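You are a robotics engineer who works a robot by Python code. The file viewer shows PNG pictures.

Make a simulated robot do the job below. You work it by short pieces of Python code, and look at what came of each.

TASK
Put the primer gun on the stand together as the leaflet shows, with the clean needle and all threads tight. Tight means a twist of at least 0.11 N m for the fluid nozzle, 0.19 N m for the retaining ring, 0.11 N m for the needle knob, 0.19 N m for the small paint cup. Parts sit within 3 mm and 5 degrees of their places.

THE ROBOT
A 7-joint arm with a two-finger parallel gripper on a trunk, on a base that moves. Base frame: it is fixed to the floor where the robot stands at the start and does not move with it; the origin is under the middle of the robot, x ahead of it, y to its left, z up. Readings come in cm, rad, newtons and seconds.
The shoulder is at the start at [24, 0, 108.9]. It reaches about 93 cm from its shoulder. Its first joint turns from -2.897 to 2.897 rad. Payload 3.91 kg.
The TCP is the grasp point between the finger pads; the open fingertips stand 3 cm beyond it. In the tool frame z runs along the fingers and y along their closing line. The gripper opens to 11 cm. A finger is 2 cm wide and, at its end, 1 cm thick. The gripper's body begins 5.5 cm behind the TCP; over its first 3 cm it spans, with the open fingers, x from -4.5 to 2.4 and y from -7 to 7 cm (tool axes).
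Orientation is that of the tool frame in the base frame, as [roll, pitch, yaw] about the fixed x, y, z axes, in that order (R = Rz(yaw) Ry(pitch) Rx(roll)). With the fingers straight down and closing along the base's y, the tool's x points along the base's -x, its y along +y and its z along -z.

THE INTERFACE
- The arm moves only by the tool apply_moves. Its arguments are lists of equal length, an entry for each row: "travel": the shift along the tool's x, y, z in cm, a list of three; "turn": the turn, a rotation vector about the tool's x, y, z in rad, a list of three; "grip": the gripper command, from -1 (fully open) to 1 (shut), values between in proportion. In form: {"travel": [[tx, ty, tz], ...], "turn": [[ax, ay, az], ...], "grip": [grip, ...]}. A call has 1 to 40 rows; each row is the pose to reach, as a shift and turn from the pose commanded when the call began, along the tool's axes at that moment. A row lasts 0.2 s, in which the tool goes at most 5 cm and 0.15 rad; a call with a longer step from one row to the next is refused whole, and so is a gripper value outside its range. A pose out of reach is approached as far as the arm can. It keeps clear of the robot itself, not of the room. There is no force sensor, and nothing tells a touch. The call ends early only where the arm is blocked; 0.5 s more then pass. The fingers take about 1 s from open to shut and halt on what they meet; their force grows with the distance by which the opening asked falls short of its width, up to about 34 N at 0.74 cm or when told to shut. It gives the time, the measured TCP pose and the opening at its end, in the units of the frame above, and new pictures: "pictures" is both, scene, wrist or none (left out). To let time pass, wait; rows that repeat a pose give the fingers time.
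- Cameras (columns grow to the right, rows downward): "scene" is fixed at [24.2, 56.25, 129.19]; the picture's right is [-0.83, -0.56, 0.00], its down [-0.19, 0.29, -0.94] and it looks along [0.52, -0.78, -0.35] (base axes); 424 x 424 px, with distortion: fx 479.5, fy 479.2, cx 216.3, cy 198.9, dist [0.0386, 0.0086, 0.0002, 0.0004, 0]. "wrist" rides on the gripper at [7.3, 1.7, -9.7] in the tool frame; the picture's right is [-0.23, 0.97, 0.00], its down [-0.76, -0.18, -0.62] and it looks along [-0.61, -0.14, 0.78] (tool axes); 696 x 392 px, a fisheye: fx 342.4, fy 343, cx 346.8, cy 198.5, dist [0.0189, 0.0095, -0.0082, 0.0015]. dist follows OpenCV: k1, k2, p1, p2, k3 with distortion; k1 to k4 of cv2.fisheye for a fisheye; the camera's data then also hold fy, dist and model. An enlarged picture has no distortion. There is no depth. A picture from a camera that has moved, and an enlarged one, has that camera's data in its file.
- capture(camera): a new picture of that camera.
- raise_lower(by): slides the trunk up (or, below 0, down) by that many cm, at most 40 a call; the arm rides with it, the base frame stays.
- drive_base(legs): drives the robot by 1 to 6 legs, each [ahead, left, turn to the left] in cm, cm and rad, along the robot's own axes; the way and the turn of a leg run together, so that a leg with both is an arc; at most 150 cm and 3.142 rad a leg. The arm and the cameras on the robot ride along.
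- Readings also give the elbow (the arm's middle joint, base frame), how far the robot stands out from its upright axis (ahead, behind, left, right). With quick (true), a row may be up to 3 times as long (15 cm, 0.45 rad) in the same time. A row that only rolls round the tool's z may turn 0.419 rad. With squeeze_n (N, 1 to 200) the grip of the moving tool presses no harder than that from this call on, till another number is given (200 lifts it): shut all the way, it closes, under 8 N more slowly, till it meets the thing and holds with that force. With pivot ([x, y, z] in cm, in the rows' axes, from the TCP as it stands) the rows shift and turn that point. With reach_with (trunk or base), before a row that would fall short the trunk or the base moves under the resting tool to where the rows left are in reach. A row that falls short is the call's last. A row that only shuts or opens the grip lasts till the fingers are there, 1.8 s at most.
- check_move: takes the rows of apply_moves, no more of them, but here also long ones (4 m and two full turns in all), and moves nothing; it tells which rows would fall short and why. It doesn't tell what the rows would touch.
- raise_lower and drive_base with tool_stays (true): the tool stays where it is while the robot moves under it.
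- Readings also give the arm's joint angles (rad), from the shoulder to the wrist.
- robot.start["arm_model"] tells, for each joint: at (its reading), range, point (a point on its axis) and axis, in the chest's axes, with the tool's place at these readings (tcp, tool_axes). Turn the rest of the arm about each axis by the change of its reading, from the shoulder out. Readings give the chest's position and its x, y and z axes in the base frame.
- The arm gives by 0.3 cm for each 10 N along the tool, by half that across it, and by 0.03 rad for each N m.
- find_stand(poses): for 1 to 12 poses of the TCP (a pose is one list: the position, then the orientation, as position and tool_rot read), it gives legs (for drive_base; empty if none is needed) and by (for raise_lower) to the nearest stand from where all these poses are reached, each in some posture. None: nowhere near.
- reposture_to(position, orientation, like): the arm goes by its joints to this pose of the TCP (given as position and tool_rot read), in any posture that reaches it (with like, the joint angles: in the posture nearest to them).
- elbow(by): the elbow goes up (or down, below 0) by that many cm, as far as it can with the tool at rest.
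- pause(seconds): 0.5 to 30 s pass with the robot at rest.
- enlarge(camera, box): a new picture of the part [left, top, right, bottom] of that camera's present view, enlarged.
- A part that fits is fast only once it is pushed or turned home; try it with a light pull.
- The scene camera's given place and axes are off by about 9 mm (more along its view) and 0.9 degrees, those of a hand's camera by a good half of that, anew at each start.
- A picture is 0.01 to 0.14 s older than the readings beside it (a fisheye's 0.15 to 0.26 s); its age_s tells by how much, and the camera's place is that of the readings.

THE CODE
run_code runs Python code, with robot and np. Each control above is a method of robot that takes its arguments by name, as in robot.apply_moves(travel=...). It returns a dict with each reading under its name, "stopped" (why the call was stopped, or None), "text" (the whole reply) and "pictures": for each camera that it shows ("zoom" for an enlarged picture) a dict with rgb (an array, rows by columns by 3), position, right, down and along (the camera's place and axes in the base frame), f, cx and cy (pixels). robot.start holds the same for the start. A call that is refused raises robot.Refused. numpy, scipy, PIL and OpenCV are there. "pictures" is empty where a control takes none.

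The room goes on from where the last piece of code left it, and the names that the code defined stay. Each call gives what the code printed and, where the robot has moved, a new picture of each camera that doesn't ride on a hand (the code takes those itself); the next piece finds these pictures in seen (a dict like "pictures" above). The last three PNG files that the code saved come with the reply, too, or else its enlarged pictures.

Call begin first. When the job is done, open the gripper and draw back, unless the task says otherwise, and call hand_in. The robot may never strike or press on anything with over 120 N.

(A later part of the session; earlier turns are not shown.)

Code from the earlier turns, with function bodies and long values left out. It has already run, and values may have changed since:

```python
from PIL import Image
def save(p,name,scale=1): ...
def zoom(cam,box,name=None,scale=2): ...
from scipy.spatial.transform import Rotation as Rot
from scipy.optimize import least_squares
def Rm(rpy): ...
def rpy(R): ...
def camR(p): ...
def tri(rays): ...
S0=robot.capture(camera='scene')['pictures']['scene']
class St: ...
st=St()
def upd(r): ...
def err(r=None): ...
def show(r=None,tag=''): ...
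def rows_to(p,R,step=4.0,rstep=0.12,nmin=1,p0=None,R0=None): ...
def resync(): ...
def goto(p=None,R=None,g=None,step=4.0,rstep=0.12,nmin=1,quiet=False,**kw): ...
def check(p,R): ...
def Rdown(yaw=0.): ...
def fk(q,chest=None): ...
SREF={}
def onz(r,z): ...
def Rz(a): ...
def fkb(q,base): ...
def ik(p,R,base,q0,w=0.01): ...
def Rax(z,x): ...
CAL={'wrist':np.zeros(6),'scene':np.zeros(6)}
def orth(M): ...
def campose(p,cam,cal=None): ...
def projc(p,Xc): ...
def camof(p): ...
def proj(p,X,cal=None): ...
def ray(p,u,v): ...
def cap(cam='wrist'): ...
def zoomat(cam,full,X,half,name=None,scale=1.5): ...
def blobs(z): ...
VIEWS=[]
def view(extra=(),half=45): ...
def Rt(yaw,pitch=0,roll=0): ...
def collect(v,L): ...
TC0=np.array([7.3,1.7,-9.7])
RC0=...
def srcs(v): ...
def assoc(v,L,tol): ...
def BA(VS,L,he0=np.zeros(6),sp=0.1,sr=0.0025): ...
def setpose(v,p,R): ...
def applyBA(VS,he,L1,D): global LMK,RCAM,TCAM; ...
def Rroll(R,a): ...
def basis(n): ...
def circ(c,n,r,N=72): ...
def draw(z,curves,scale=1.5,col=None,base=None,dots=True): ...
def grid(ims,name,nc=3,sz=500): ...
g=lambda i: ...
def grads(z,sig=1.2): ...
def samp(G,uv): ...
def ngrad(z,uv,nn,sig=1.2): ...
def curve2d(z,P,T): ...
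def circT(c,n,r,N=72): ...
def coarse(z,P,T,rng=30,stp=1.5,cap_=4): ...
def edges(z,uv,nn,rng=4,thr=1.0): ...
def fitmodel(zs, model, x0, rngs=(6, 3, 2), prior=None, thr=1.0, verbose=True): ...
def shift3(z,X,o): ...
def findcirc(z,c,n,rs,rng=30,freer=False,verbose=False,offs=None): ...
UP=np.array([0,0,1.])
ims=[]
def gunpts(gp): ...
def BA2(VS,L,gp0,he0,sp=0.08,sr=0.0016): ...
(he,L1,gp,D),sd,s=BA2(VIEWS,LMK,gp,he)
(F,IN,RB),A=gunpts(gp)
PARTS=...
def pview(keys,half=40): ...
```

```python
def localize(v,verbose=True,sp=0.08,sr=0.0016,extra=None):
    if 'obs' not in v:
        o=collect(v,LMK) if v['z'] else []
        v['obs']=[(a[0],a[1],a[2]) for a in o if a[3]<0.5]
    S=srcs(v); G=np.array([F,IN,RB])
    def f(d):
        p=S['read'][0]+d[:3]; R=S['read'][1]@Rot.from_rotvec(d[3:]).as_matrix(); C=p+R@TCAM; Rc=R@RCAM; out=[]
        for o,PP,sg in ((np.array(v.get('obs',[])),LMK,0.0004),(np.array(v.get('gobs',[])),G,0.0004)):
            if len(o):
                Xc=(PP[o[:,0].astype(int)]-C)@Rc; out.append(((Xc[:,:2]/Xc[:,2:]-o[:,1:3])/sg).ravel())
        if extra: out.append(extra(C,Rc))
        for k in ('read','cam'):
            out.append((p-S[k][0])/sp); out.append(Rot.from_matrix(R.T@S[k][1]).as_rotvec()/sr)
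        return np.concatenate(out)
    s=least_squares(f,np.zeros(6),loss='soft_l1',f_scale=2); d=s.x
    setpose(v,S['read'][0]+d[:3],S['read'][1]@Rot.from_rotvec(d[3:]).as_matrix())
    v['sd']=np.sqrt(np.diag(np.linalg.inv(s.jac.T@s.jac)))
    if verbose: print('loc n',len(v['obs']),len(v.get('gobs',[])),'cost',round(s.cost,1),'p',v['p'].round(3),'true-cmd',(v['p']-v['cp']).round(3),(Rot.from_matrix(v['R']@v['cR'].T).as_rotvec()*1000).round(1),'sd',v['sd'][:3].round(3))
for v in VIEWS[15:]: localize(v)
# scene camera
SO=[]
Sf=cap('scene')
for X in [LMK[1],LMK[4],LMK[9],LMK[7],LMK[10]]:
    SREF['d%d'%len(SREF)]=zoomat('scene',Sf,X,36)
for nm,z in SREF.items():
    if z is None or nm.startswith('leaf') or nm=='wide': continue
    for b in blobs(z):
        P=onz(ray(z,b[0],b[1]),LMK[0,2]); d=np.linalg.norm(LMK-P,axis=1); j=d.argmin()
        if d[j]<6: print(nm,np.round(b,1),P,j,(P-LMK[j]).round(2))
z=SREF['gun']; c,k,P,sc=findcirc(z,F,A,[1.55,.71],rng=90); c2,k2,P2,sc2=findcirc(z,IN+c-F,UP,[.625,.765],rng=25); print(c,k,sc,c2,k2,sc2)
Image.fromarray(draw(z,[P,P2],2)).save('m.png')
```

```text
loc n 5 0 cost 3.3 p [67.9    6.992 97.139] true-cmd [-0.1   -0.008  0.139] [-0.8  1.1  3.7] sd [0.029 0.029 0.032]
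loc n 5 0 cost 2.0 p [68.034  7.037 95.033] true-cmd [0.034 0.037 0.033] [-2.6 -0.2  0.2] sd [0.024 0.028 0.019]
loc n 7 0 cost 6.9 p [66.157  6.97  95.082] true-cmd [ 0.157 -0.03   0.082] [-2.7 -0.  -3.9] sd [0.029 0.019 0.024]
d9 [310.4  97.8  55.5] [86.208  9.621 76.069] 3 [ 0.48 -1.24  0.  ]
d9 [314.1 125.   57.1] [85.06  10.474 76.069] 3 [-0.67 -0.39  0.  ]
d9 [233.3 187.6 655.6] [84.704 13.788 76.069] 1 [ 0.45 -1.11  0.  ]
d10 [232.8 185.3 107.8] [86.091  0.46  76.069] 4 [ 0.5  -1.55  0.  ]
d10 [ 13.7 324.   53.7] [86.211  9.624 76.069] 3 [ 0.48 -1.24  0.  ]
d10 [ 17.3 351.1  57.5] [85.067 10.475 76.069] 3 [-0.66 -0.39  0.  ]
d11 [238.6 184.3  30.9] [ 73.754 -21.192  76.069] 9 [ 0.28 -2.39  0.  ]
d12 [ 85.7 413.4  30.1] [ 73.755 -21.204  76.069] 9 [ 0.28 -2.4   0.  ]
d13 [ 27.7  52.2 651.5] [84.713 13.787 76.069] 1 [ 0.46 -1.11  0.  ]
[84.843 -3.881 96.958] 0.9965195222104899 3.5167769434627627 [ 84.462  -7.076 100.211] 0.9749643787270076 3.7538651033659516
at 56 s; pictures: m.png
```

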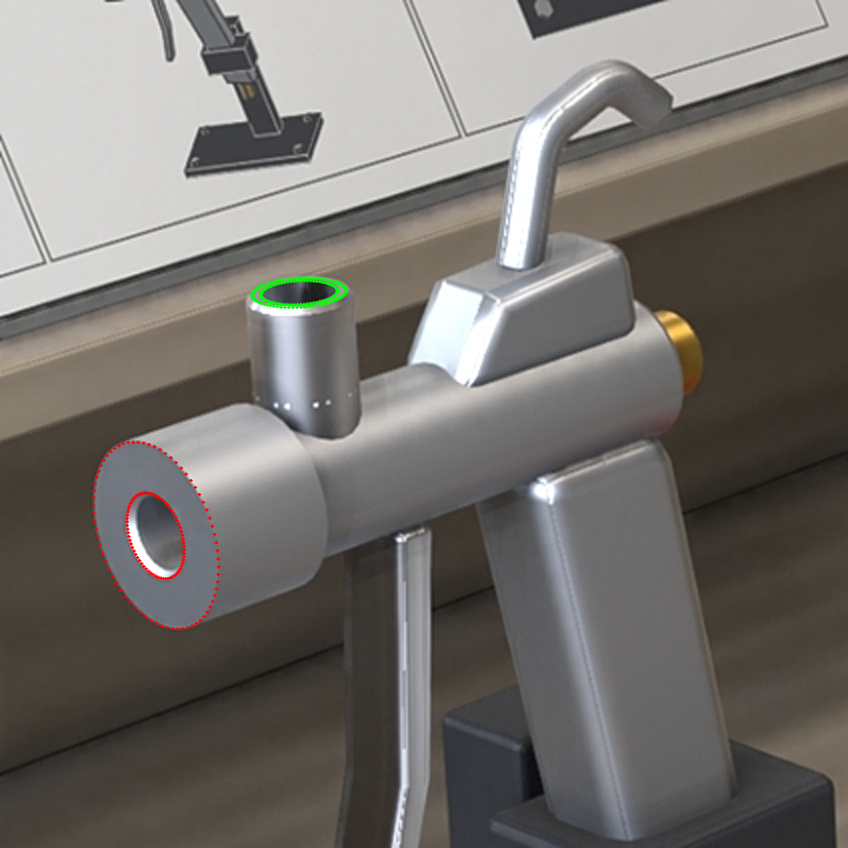

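```python
z=SREF['gun']
SO=[(SREF['d9'],310.4,97.8,LMK[3]),(SREF['d9'],314.1,125,LMK[2]),(SREF['d9'],233.3,187.6,LMK[1]),(SREF['d10'],232.8,185.3,LMK[4]),(SREF['d11'],238.6,184.3,LMK[9]),(z,*proj(z,c)[0],F),(z,*proj(z,c2)[0],IN)]
def scal():
    s=least_squares(lambda x:np.r_[np.concatenate([(proj(z,X,x)[0]-[u,v])/0.5 for z,u,v,X in SO]),x[:3]/.9,x[3:]/.016],np.zeros(6))
    print(s.x.round(4),s.fun.round(1)); CAL['scene']=s.x
scal()
k=696/500
nz=[VIEWS[i]['x']['noz'] for i in (15,16,17)]; cp=[VIEWS[i]['x']['cap'] for i in (15,16,17)]
tip=tri([ray(nz[0],119.5*k,223*k),ray(nz[1],105*k,341.5*k),ray(nz[2],158*k,426*k)]); print('noz tip',tip)
caph=tri([ray(cp[0],169*k,201*k),ray(cp[1],144*k,282*k),ray(cp[2],176.5*k,344*k)]); print('cap hole',caph)
for nm,X in (('b1',tip[0]),('b1',caph[0])): print(proj(SREF[nm],X))
Image.fromarray(draw(SREF['b1'],[tip[0],caph[0]],2)).save('m.png')
save(SREF['b2'],'m2.png',2)
```

```text
[ 0.737  0.462  1.16  -0.008 -0.016  0.007] [ 0.2 -0.   0.  -0.2 -0.   0.3  0.  -0.  -0.2  0.1 -0.2 -0.5  0.2  0.3  0.8  0.5  1.3 -0.5 -1.   0.4]
noz tip (array([70.867, 11.365, 79.559]), [0.014625048218909312, 0.018344894377108564, 0.012134341884151733])
cap hole (array([68.511,  6.827, 79.877]), [0.0033603102812950103, 0.008096399397087478, 0.005793857008225929])
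[[144.343 156.264]]
[[303.916  95.295]]
at 56 s; pictures: m.png, m2.png
```

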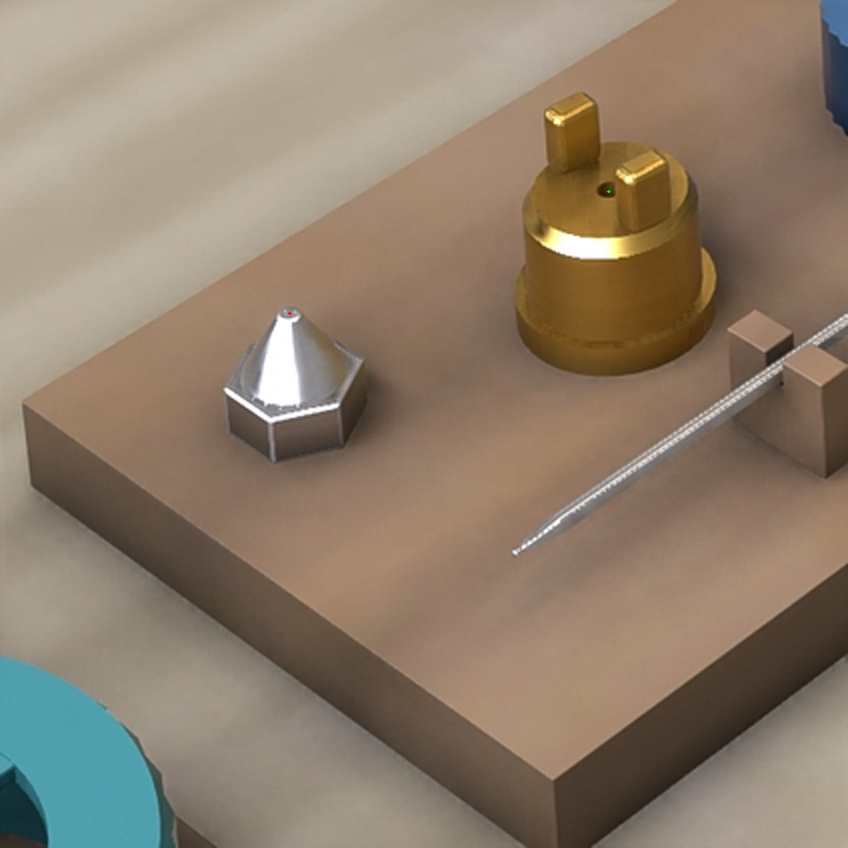

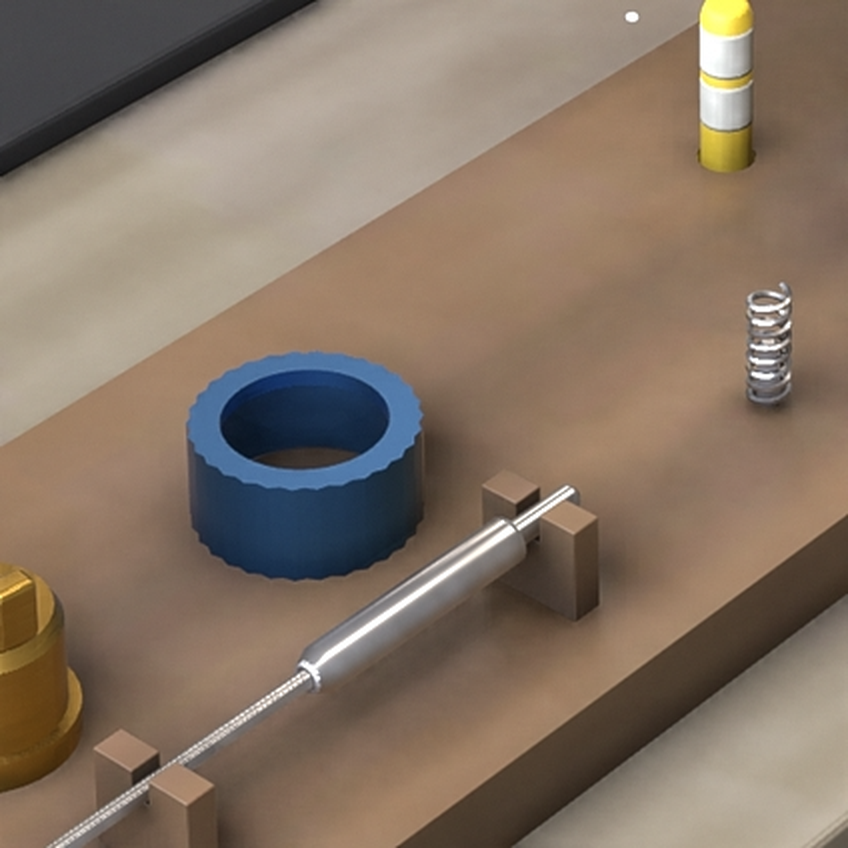

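```python
def onplane(r,p,n): o,d=r; return o+d*((np.array(p)-o)@n)/(d@n)
b1=SREF['b1']
NZ=tip[0].copy()
# hex top vertices seen in wrist view 16 (500px grid coords)
hv=[(62,252),(133,251),(167,307),(134,362),(62,365),(28,311)]
for zz in (78.3,78.5):
    P=np.array([onz(ray(nz[1],u*k,v*k),zz) for u,v in hv]); c=P.mean(0); print(zz,c,np.linalg.norm(P-c,axis=1),np.degrees(np.arctan2(*(P-c)[:,1::-1].T)))
# near vertex top & bottom in the scene picture
for u,v in [(272,420),(274,461),(340,404),(342,446),(226,393),(231,432)]:
    o,d=ray(b1,u/2,v/2); # intersect with cylinder r=1.0
    oc=(o-NZ)[:2]; a=d[:2]@d[:2]; b=oc@d[:2]; disc=b*b-a*(oc@oc-1.0**2); t=(-b-np.sqrt(max(disc,0)))/a; print((u,v),o+t*d)
print('board corner',tri([ray(b1,23/2,403/2),ray(VIEWS[17]['full'],1143-696,131)]),onz(ray(b1,31/2,485/2),76.07))
r=goto([68,9,92],Rt(-0.125),g=0.7,nmin=6); v=pview(['noz'])
tipX=v['p']+v['R']@[0,0,2.2]
FZ=zoomat('wrist',v['full'],tipX,60); FZ['Ctrue'],FZ['Rtrue']=None,None; v['x']['f']=FZ; del FZ['Ctrue']; localize(v)
Sf=cap('scene'); FS=zoomat('scene',Sf,tipX,36)
def box(v,y):
    pts=[]
    for x in np.linspace(-1,1,11): pts.append([x,y,3])
    for zz in np.linspace(0,3,16): pts+= [[1,y,zz],[-1,y,zz]]
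    return v['p']+np.array(pts)@v['R'].T
gp_=st.last['finger_gap']/2
grid([draw(FZ,[box(v,gp_),box(v,-gp_)],1.2),draw(FS,[box(v,gp_),box(v,-gp_)],2)],'m.png',2,800)
```

```text
78.3 [70.922 11.419 78.3  ] [1.076 1.024 1.044 1.075 1.047 1.049] [-125.907  174.253  112.4     56.073   -6.652  -67.145]
78.5 [70.844 11.363 78.5  ] [1.068 1.016 1.036 1.067 1.039 1.041] [-125.907  174.253  112.4     56.073   -6.652  -67.145]
(272, 420) [70.451 12.274 78.409]
(274, 461) [70.476 12.285 77.662]
(340, 404) [69.87  11.443 78.397]
(342, 446) [69.873 11.473 77.653]
(226, 393) [71.55  12.119 78.301]
(231, 432) [71.512 12.13  77.614]
board corner (array([74.568, 13.359, 77.564]), [0.06264735230325656, 0.06264735230328189]) [74.637 13.389 76.07 ]
 t 57.1 pos [68.02, 8.98, 92.0] dp [ 0.02 -0.02  0.  ] dr(tool) [0.004 0.004 0.004] gap 1.64 q [-1.604, 1.632, 1.531, 2.117, 1.492, 1.574, 2.646] elb [36.84, 27.2, 112.16] 
Traceback (most recent call last):
  File "code26", line 15, in <module>
    tipX=v['p']+v['R']@[0,0,2.2]
         ~^^^^^
KeyError: 'p'
at 58 s; pictures: scene, 251_zoom.png, 252_zoom.png, 253_zoom.png
```

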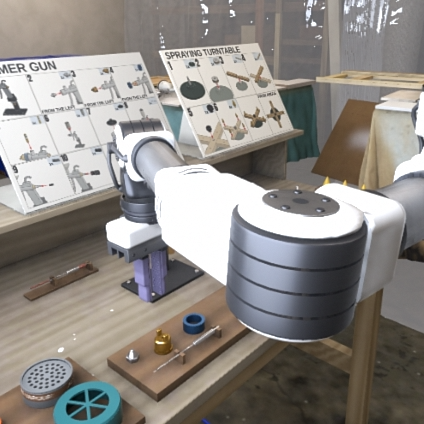

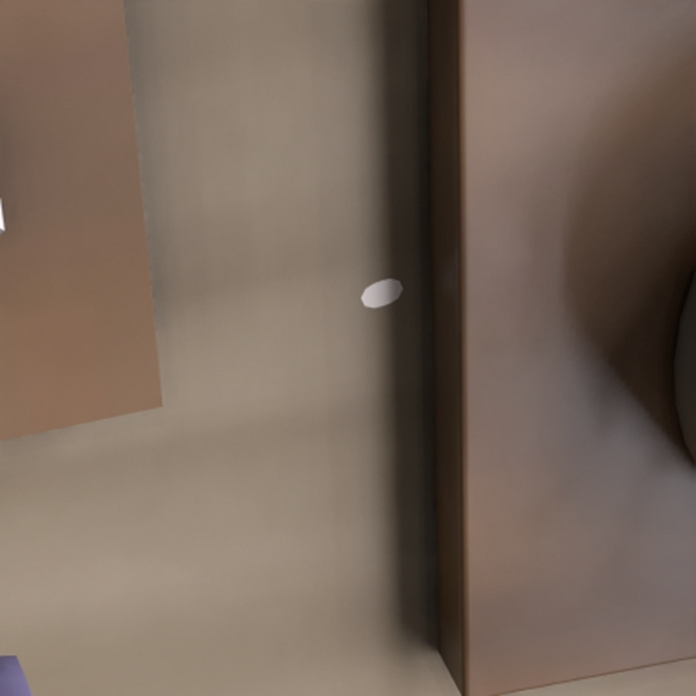

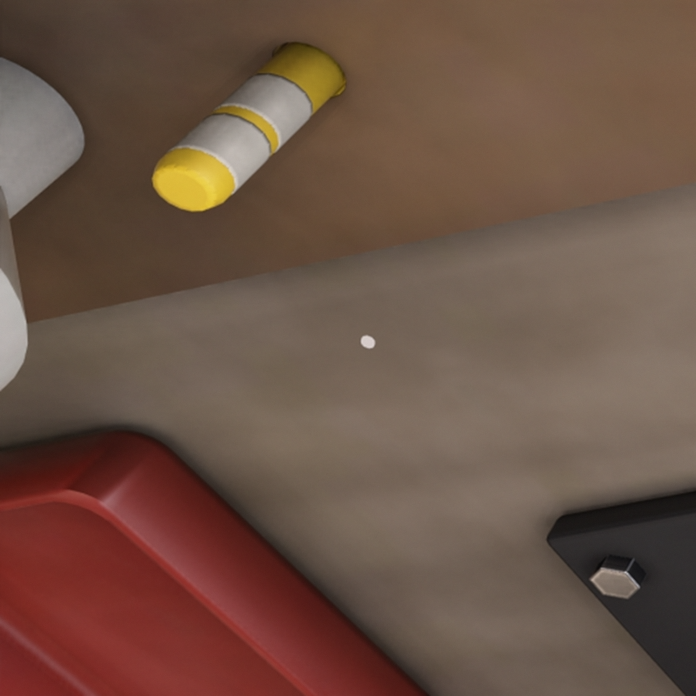

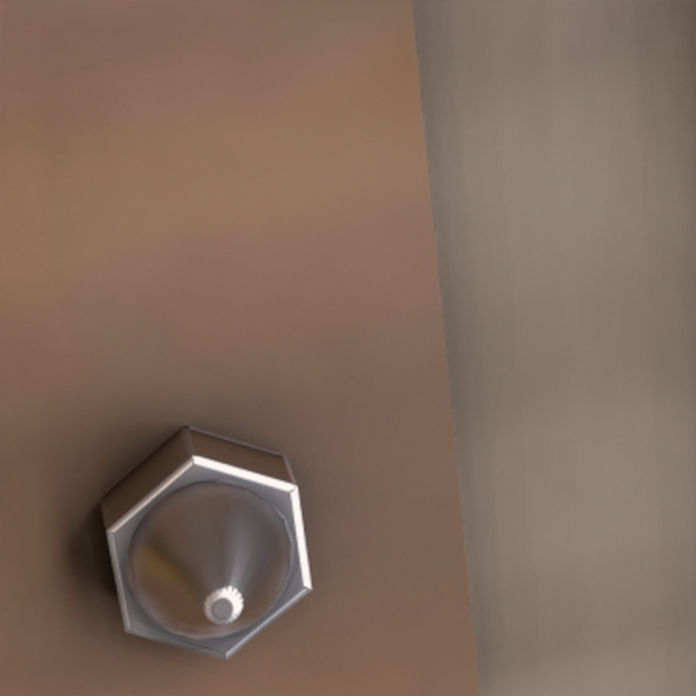

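```python
localize(v)
tipX=v['p']+v['R']@[0,0,2.2]
def vz(v,X,half,key=None):
    z=zoomat('wrist',v['full'],X,half)
    if z is not None and 'p' in v: z['Ctrue'],z['Rtrue']=v['full']['Ctrue'],v['full']['Rtrue']
    v['x'][key or 'k%d'%len(v['x'])]=z; return z
FZ=vz(v,tipX,60)
Sf=cap('scene'); FS=zoomat('scene',Sf,tipX,36)
def box(v,y):
    pts=[]
    for x in np.linspace(-1,1,11): pts.append([x,y,3])
    for zz in np.linspace(0,3,16): pts+= [[1,y,zz],[-1,y,zz]]
    return v['p']+np.array(pts)@v['R'].T
gp_=st.last['finger_gap']/2
grid([draw(FZ,[box(v,gp_),box(v,-gp_)],1.2),draw(FS,[box(v,gp_),box(v,-gp_)],2)],'m.png',2,800)
save(v['full'],'w.png',1.5)
```

```text
loc n 7 0 cost 2.2 p [68.058  8.953 92.019] true-cmd [ 0.058 -0.047  0.019] [-3.2  2.4 -2.9] sd [0.026 0.014 0.021]
at 58 s; pictures: m.png, w.png
```

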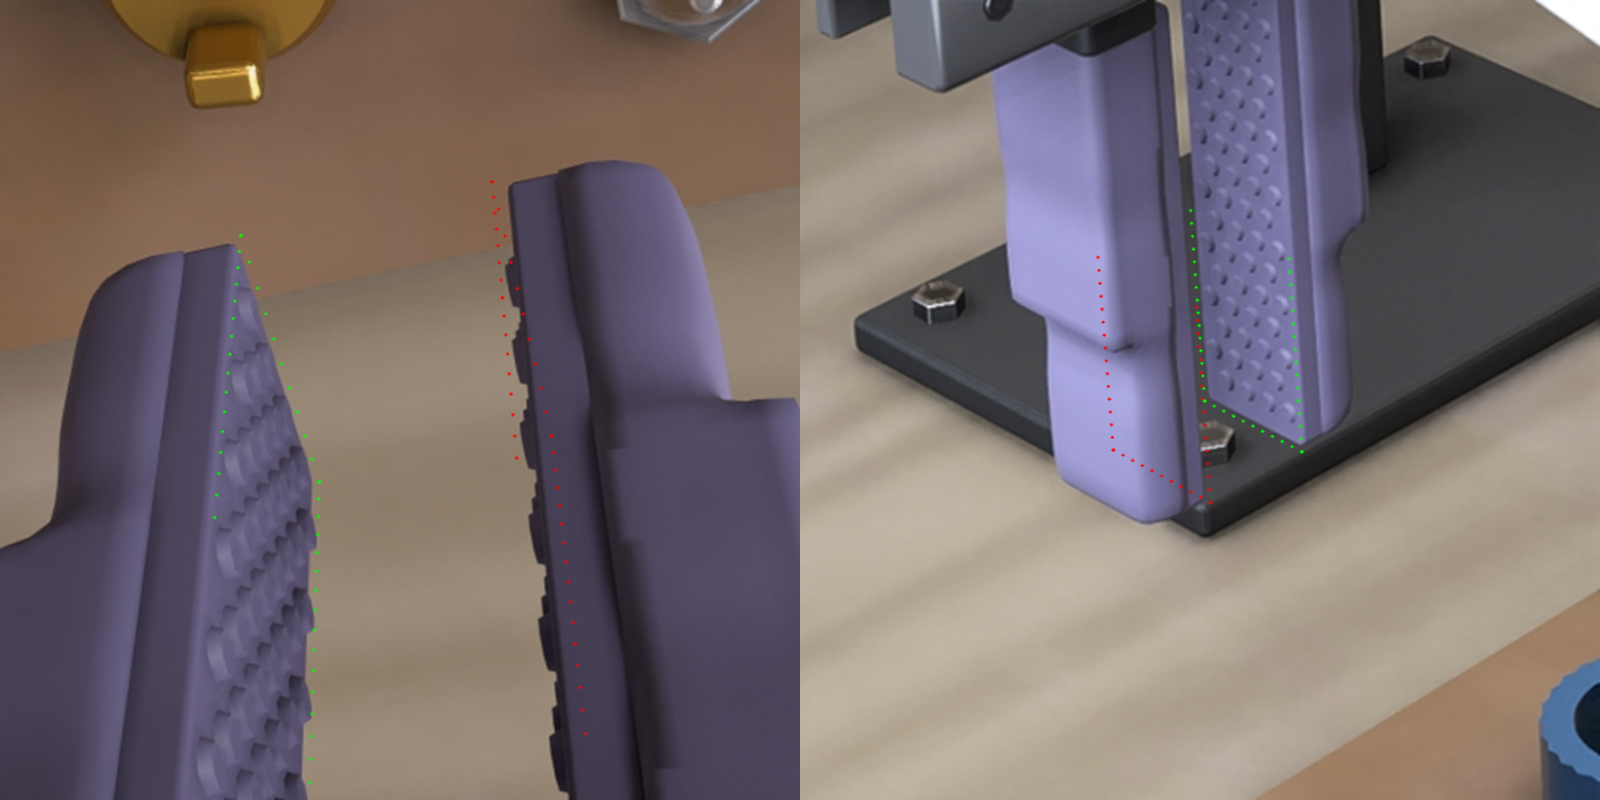

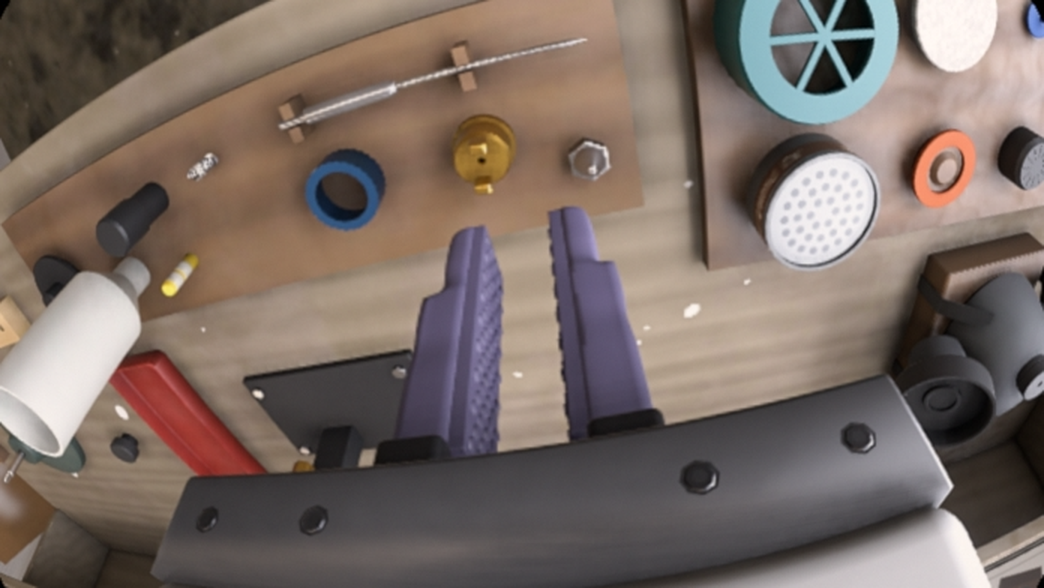

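```python
CLUS=[[84.5,13,76.07],[85.5,2,76.07],[71,-33,76.07],[78.5,-38.3,76.07],[60.9,-32.2,76.07],[74.8,16.1,76.07],[73.5,-18.8,76.07]]
print(LMK)
def grip_for(gap): return 1-2*gap/10.98
def look(**kw):
    robot.pause(seconds=0.5); v=view(); localize(v,**kw); return v
def intool(v,X): return (np.array(X)-v['p'])@v['R']
BZ=77.57
goto([NZ[0],NZ[1],86],Rt(-0.11),g=grip_for(2.9),step=3)
goto([NZ[0],NZ[1],83.2],step=1)
v=look(); z=vz(v,[NZ[0],NZ[1],78.6],60)
def hexm(c,n,x,af,N=8):
    n=np.array(n,float);x=np.array(x,float);y=np.cross(n,x); r=af/np.sqrt(3); V=[c+r*(np.cos(a)*x+np.sin(a)*y) for a in np.arange(7)*np.pi/3]
    P=[];T=[]
    for i in range(6):
        for t in np.linspace(.1,.9,N): P.append(V[i]*(1-t)+V[i+1]*t);T.append((V[i+1]-V[i])/r)
    return np.array(P),np.array(T)
hx=Rz(-0.11)[:,0]
print(intool(v,NZ))
Image.fromarray(draw(z,[hexm(np.r_[NZ[:2],78.37],UP,hx,1.8)[0],hexm(np.r_[NZ[:2],BZ],UP,hx,1.8)[0],NZ],1.3)).save('m.png')
```

```text
[[ 83.21   18.955  76.069]
 [ 84.252  14.896  76.069]
 [ 84.603  11.676  76.069]
 [ 85.729  10.862  76.069]
 [ 85.591   2.007  76.069]
 [ 68.695 -32.731  76.069]
 [ 73.354 -32.981  76.069]
 [ 78.518 -38.353  76.069]
 [ 60.838 -32.177  76.069]
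 [ 73.474 -18.805  76.069]
 [ 75.13   15.43   76.069]]
 t 58.6 pos [70.81, 11.51, 85.96] dp [-0.06  0.15 -0.04] dr(tool) [ 0.001 -0.    -0.   ] gap 2.94 q [-1.564, 1.562, 1.655, 1.995, 1.613, 1.497, 2.71] elb [38.27, 27.14, 109.42] 
 t 59.8 pos [70.83, 11.33, 83.13] dp [-0.04 -0.03 -0.07] dr(tool) [ 0.001 -0.002 -0.   ] gap 2.94 q [-1.557, 1.532, 1.705, 1.986, 1.662, 1.461, 2.705] elb [38.54, 27.06, 107.81] 
loc n 1 0 cost 2.0 p [70.918 11.304 83.22 ] true-cmd [ 0.05  -0.061  0.02 ] [-0.8 -2.5  0.2] sd [0.035 0.052 0.039]
[0.066 0.057 3.66 ]
at 60 s; pictures: scene, m.png
```

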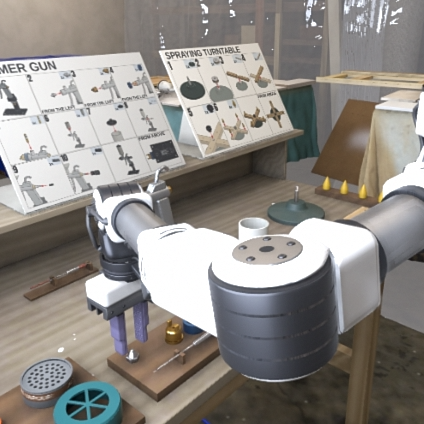

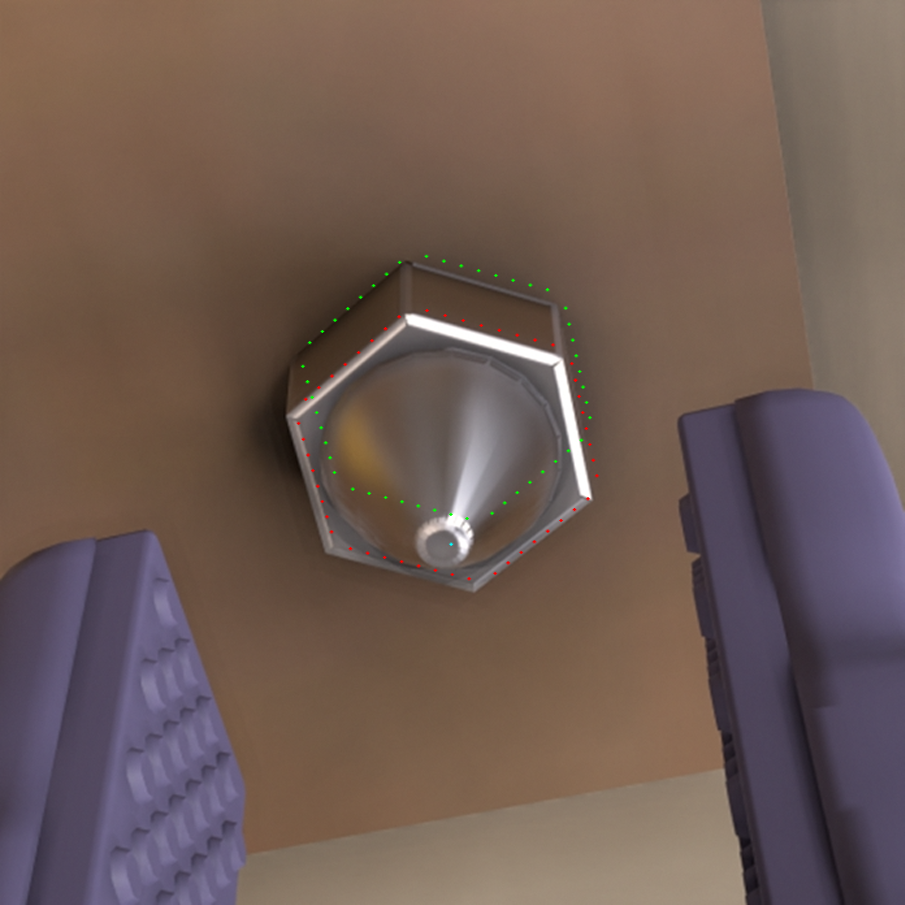

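```python
rs=[]
for vv in VIEWS[15:19]:
    for z in vv['z']:
        for b in z.get('bl',[]):
            P=onz(ray(z,b[0],b[1]),76.07)
            if np.linalg.norm(P-[74.8,16.1,76.07])<1: rs.append(P)
print(np.array(rs)); 
if rs: LMK[10]=np.mean(rs,0)
goto([NZ[0]-0.02,NZ[1]+0.01,80.70],step=0.6)
v=look(); z=vz(v,[NZ[0],NZ[1],78.6],60)
print(intool(v,NZ))
Sf=cap('scene'); FS=zoomat('scene',Sf,NZ,36)
grid([draw(z,[hexm(np.r_[NZ[:2],78.37],UP,hx,1.8)[0],hexm(np.r_[NZ[:2],BZ],UP,hx,1.8)[0],NZ],1.3),draw(FS,[box(v,1.47),box(v,-1.47)],2)],'m.png',2,800)
```

```text
[]
 t 61.7 pos [70.91, 11.45, 80.65] dp [ 0.06  0.08 -0.05] dr(tool) [ 0.001 -0.002 -0.   ] gap 2.94 q [-1.552, 1.504, 1.752, 1.972, 1.705, 1.429, 2.707] elb [38.48, 26.69, 106.5] 
loc n 1 0 cost 2.0 p [70.88  11.425 80.788] true-cmd [0.033 0.05  0.088] [-0.9 -2.7 -0.1] sd [0.033 0.053 0.038]
[ 0.01  -0.061  1.229]
at 62 s; pictures: scene, m.png
```

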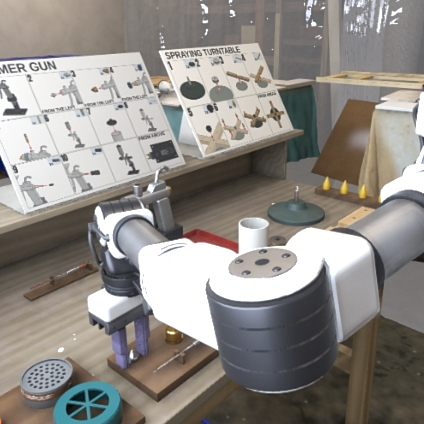

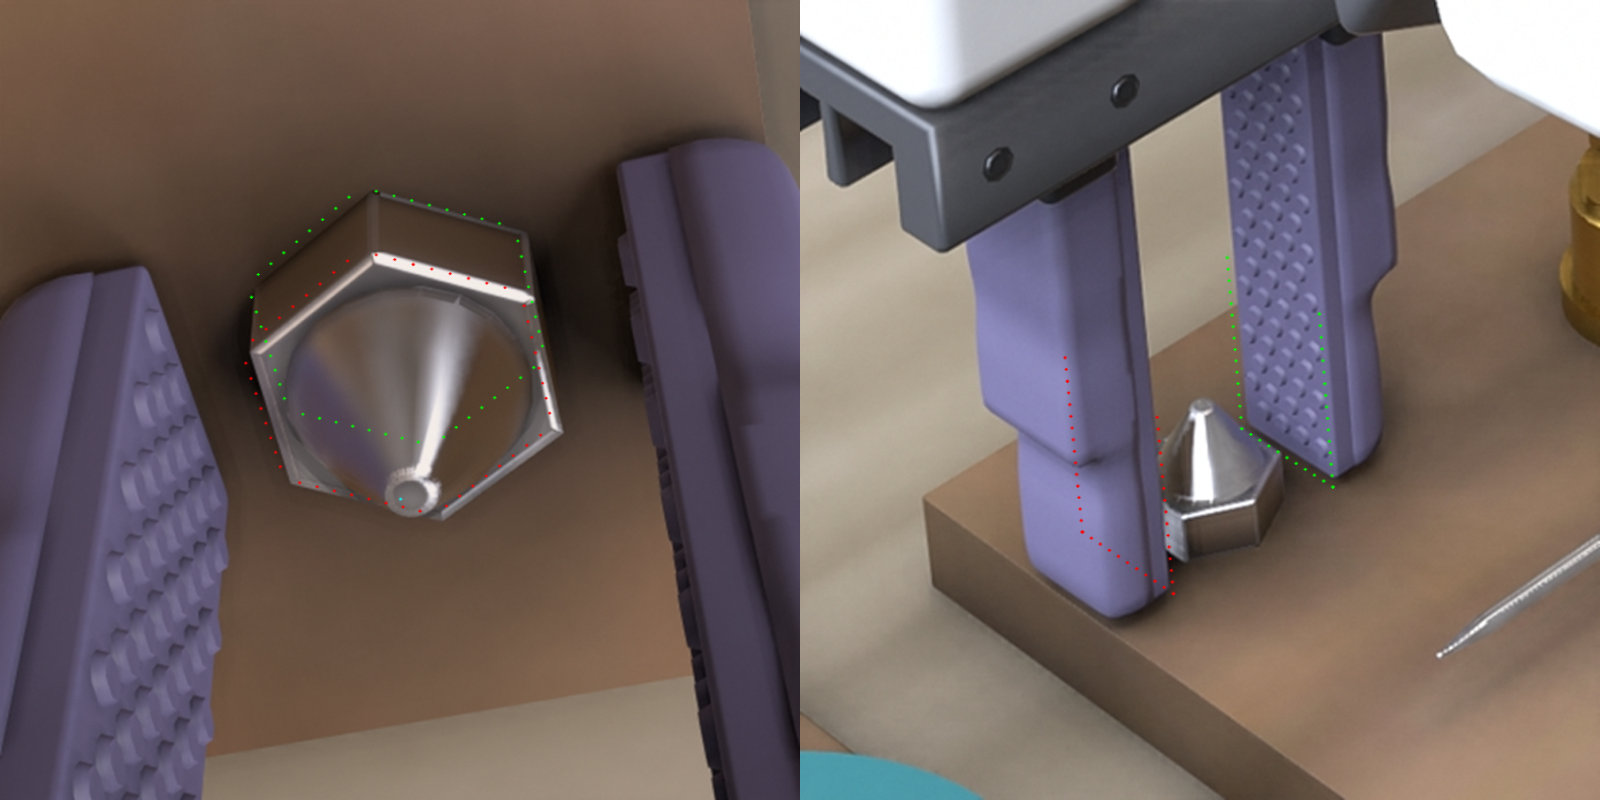

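```python
def grip(gv,n=None,rows=1):
    kw={} if n is None else {'squeeze_n':n}
    r=robot.apply_moves(travel=[[0,0,0]]*rows,turn=[[0,0,0]]*rows,grip=[gv]*rows,**kw); st.g=gv; upd(r); show(r,'grip'); return r
goto(st.p+[0,0,-0.09],nmin=2)
grip(1,20)
robot.pause(seconds=0.5)
goto(st.p+[0,0,2],step=0.4)
goto(st.p+[0,0,4],step=1.5)
v=look(); Xn=v['p']+v['R']@[0,0,2.8]; z=vz(v,Xn,50)
Sf=cap('scene'); FS=zoomat('scene',Sf,Xn,36)
def T2W(v,P): return v['p']+np.array(P)@v['R'].T
grid([draw(z,[T2W(v,hexm(np.array([0,0,2.3]),[0,0,1],[1,0,0],1.8)[0]),T2W(v,hexm(np.array([0,0,3.1]),[0,0,1],[1,0,0],1.8)[0]),T2W(v,[[0,0,1.11]])],1.3),draw(FS,[],2)],'m.png',2,800)
```

```text
t 62.6 pos [70.87, 11.47, 80.61] dp [0.02 0.1  0.  ] dr(tool) [ 0.001 -0.002 -0.   ] gap 2.94 q [-1.552, 1.503, 1.754, 1.972, 1.707, 1.428, 2.707] elb [38.64, 26.74, 106.76] 
grip t 63.8 pos [70.89, 11.44, 80.61] dp [0.04 0.07 0.  ] dr(tool) [ 0.001 -0.002 -0.   ] gap 1.75 q [-1.552, 1.503, 1.754, 1.972, 1.707, 1.428, 2.705] elb [38.64, 26.74, 106.76] 
 t 65.7 pos [70.87, 11.38, 82.56] dp [ 0.02  0.01 -0.05] dr(tool) [ 0.001 -0.002 -0.   ] gap 1.75 q [-1.553, 1.531, 1.721, 1.983, 1.67, 1.449, 2.704] elb [38.56, 26.87, 107.73] 
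 t 66.7 pos [70.9, 11.3, 86.69] dp [ 0.05 -0.07  0.08] dr(tool) [ 0.001 -0.002 -0.   ] gap 1.75 q [-1.562, 1.6, 1.63, 2.002, 1.571, 1.503, 2.704] elb [38.5, 27.24, 109.49] 
loc n 3 0 cost 2.5 p [70.891 11.278 86.724] true-cmd [ 0.044 -0.097  0.114] [-0.4 -1.9 -0.5] sd [0.025 0.021 0.022]
at 67 s; pictures: scene, m.png
```

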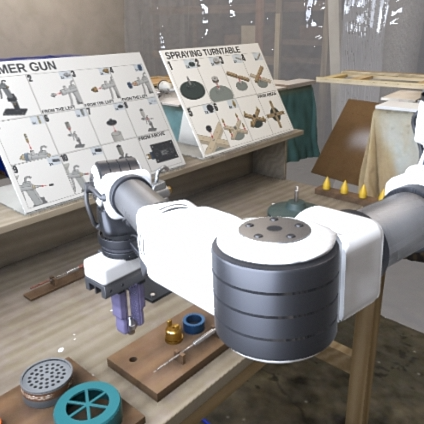

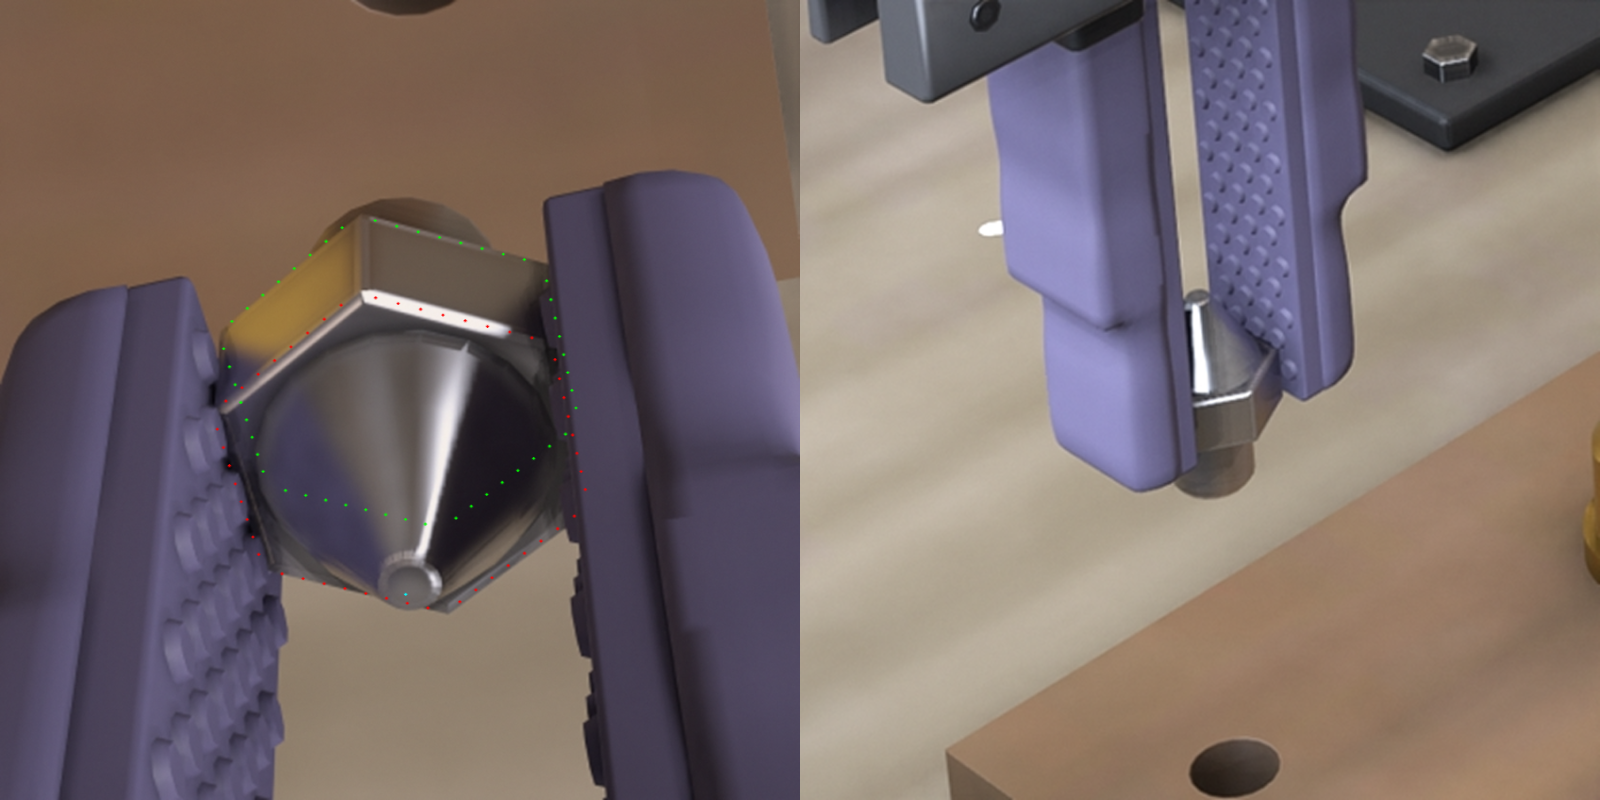

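```python
vn=v; zn=z
grid([draw(z,[T2W(v,circ([0,0,L],[0,0,1],0.58)) for L in (3.9,4.1)],1.3),draw(FS,[T2W(v,circ([0,0,L],[0,0,1],0.58,36)) for L in (3.9,4.1)]+[T2W(v,[[0,0,1.11]])],2)],'m.png',2,800)
yawA=np.pi/2-gp[3]
RF=Rax(-A,UP)
goto([72,11,98],step=4)
goto([78,10,106],Rt(yawA))
goto([84,9,103],Rt(yawA,0.8))
goto(F+10*A+[0,0,2],RF)
goto(F+6*A,RF,step=1.5)
```

```text
t 68.4 pos [71.99, 11.01, 97.96] dp [-0.01  0.01 -0.04] dr(tool) [ 0.001 -0.002 -0.   ] gap 1.75 q [-1.531, 1.738, 1.431, 1.936, 1.365, 1.637, 2.721] elb [39.42, 26.36, 115.37] 
 t 71.6 pos [77.95, 10.05, 106.11] dp [-0.05  0.05  0.11] dr(tool) [-0.003 -0.005  0.001] gap 1.75 q [-1.365, 1.951, 1.456, 1.658, 1.183, 1.648, 1.257] elb [44.32, 22.31, 122.5] 
 t 73.6 pos [84.01, 9.01, 102.93] dp [ 0.01  0.01 -0.07] dr(tool) [ 0.001 -0.002  0.004] gap 1.75 q [-1.196, 1.6, 1.37, 1.141, 0.815, 1.758, 1.484] elb [50.59, 21.78, 110.55] 
 t 75.5 pos [86.25, 6.68, 98.1] dp [-0.1   0.04  0.09] dr(tool) [ 0.     0.    -0.001] gap 1.75 q [-1.03, 1.258, 1.218, 0.798, 0.459, 1.883, 1.548] elb [54.07, 17.29, 98.91] 
 t 76.5 pos [85.72, 2.59, 96.07] dp [-0.13 -0.08  0.06] dr(tool) [-0.005 -0.002 -0.001] gap 1.75 q [-1.075, 1.206, 1.272, 0.97, 0.463, 1.756, 1.545] elb [52.62, 17.74, 96.78]
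at 77 s; pictures: scene, m.png
```

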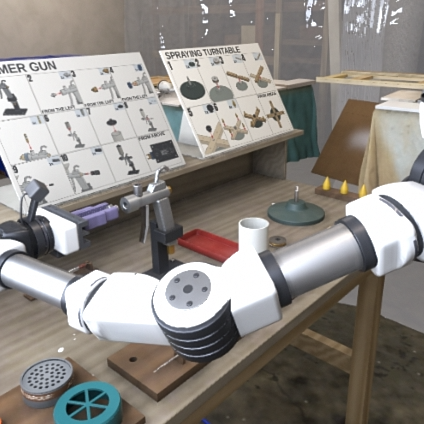

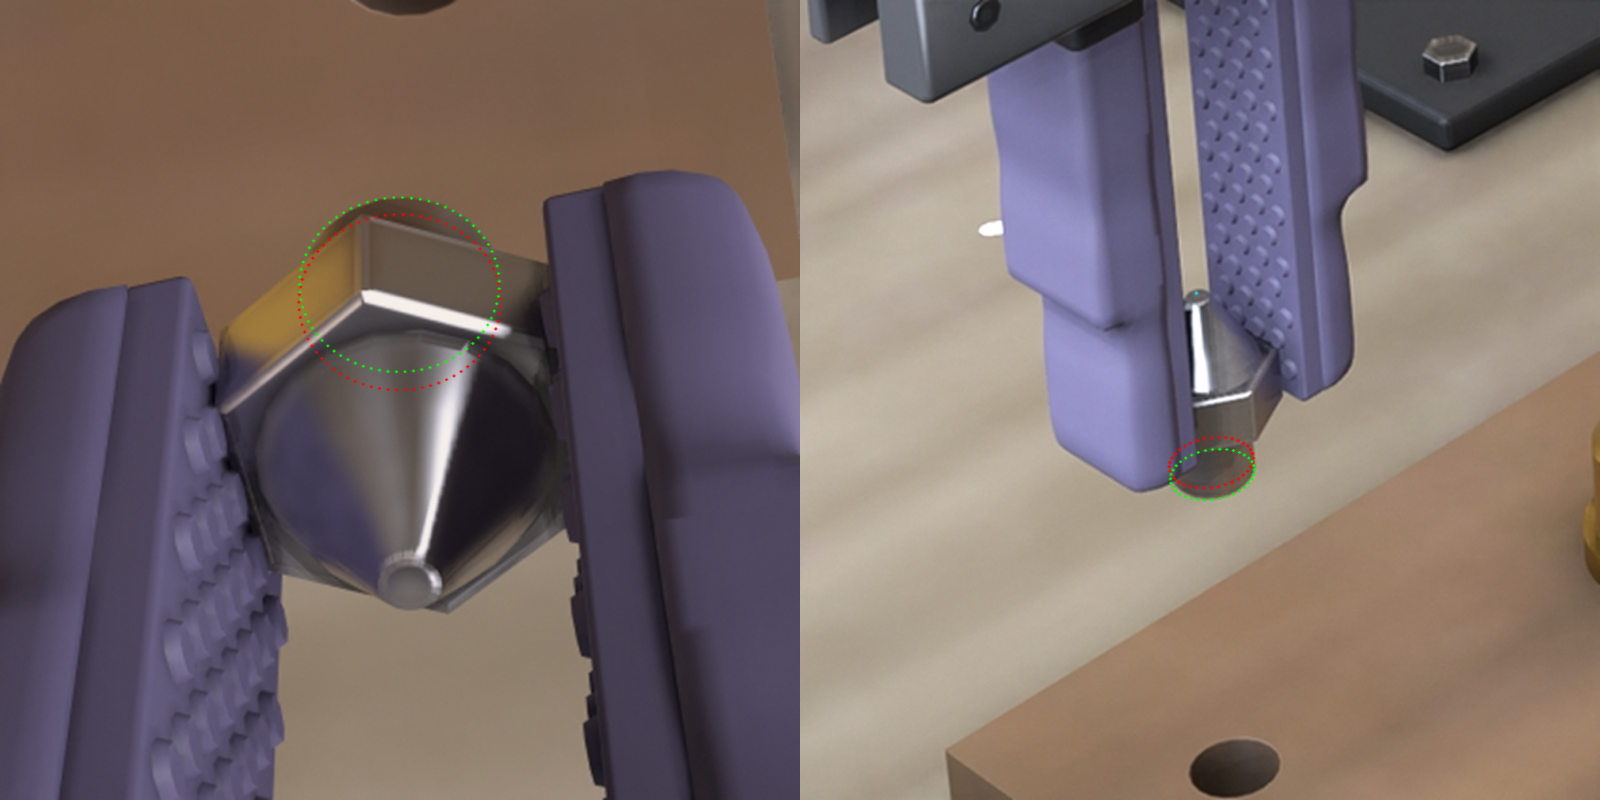

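```python
SIDE=np.cross(A,UP)  # towards the shelf
def gunc(X): X=np.array(X)-F; return np.stack([X@SIDE,X@A,X@UP],-1)
def gunlook(front=True,inlet=True,half=70,ctr=None,drops=True,rad=(1.55,.71)):
    robot.pause(seconds=0.5)
    global CLUS
    keep=CLUS
    if not drops: CLUS=[]
    v=view(); CLUS=keep; localize(v,verbose=False)
    z=vz(v,F-0.5*A+0.8*UP if ctr is None else ctr,half,'gun'); C,Rc=campose(z,'wrist'); v['gobs']=[]; cur=[]
    def add(j,c):
        Xc=(c-C)@Rc; v['gobs'].append((j,Xc[0]/Xc[2],Xc[1]/Xc[2]))
    if front:
        c,k,P,sc=findcirc(z,F,A,[r*1.005 for r in rad],rng=30); add(0,c); print('F k',round(k,3),'sc',round(sc,2))
    if inlet and (C-IN)@UP/np.linalg.norm(C-IN)>0.2:
        c,k,P,sc=findcirc(z,IN,UP,[.622,.765],rng=30); add(1,c); print('IN k',round(k,3),'sc',round(sc,2))
    localize(v)
    print('TCP in gun frame (side,axial,up)',gunc(v['p']).round(3),'axis err',(gunc(F+v['R'][:,2])[[0,2]]*1000).round(1))
    v['ov']=draw(z,[circ(F,A,1.557),circ(F,A,.713),circ(IN,UP,.622)],1.2)
    return v
v=gunlook()
Sf=cap('scene'); FS=zoomat('scene',Sf,F+1.5*A,36)
grid([v['ov'],draw(FS,[circ(F,A,1.557),T2W(v,circ([0,0,4.1],[0,0,1],0.58,36))],2)],'m.png',2,800)
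sh=[]
for s_ in (99,97,95):
    pass
def shelfline(dx,dz): return np.array([F+dx*SIDE+dz*UP+t*A for t in np.arange(-40,40,2.)])
grid([draw(VIEWS[i]['full'],[shelfline(13.3,-0.5),shelfline(12,-2),shelfline(12,-4)],1.5) for i in (10,14,0)]+[draw(S0,[shelfline(13.3,-0.5),shelfline(12,-2),shelfline(12,-4)],2)[200:677]],'m2.png',2,900) if False else None
ims=[draw(VIEWS[i]['full'],[shelfline(13.3,-0.5),shelfline(12,-2),shelfline(12,-4)],1.5) for i in (10,14)]
Image.fromarray(np.vstack(ims)).save('m2.png')
```

```text
F k 0.988 sc 2.96
IN k 0.998 sc 3.33
loc n 3 2 cost 9.2 p [85.844  2.67  96.045] true-cmd [-0.01  -0.001  0.038] [ 3.4  0.8 -2. ] sd [0.008 0.029 0.011]
TCP in gun frame (side,axial,up) [-0.01   5.998  0.038] axis err [-2.  -3.2]
at 77 s; pictures: scene, m.png, m2.png
```

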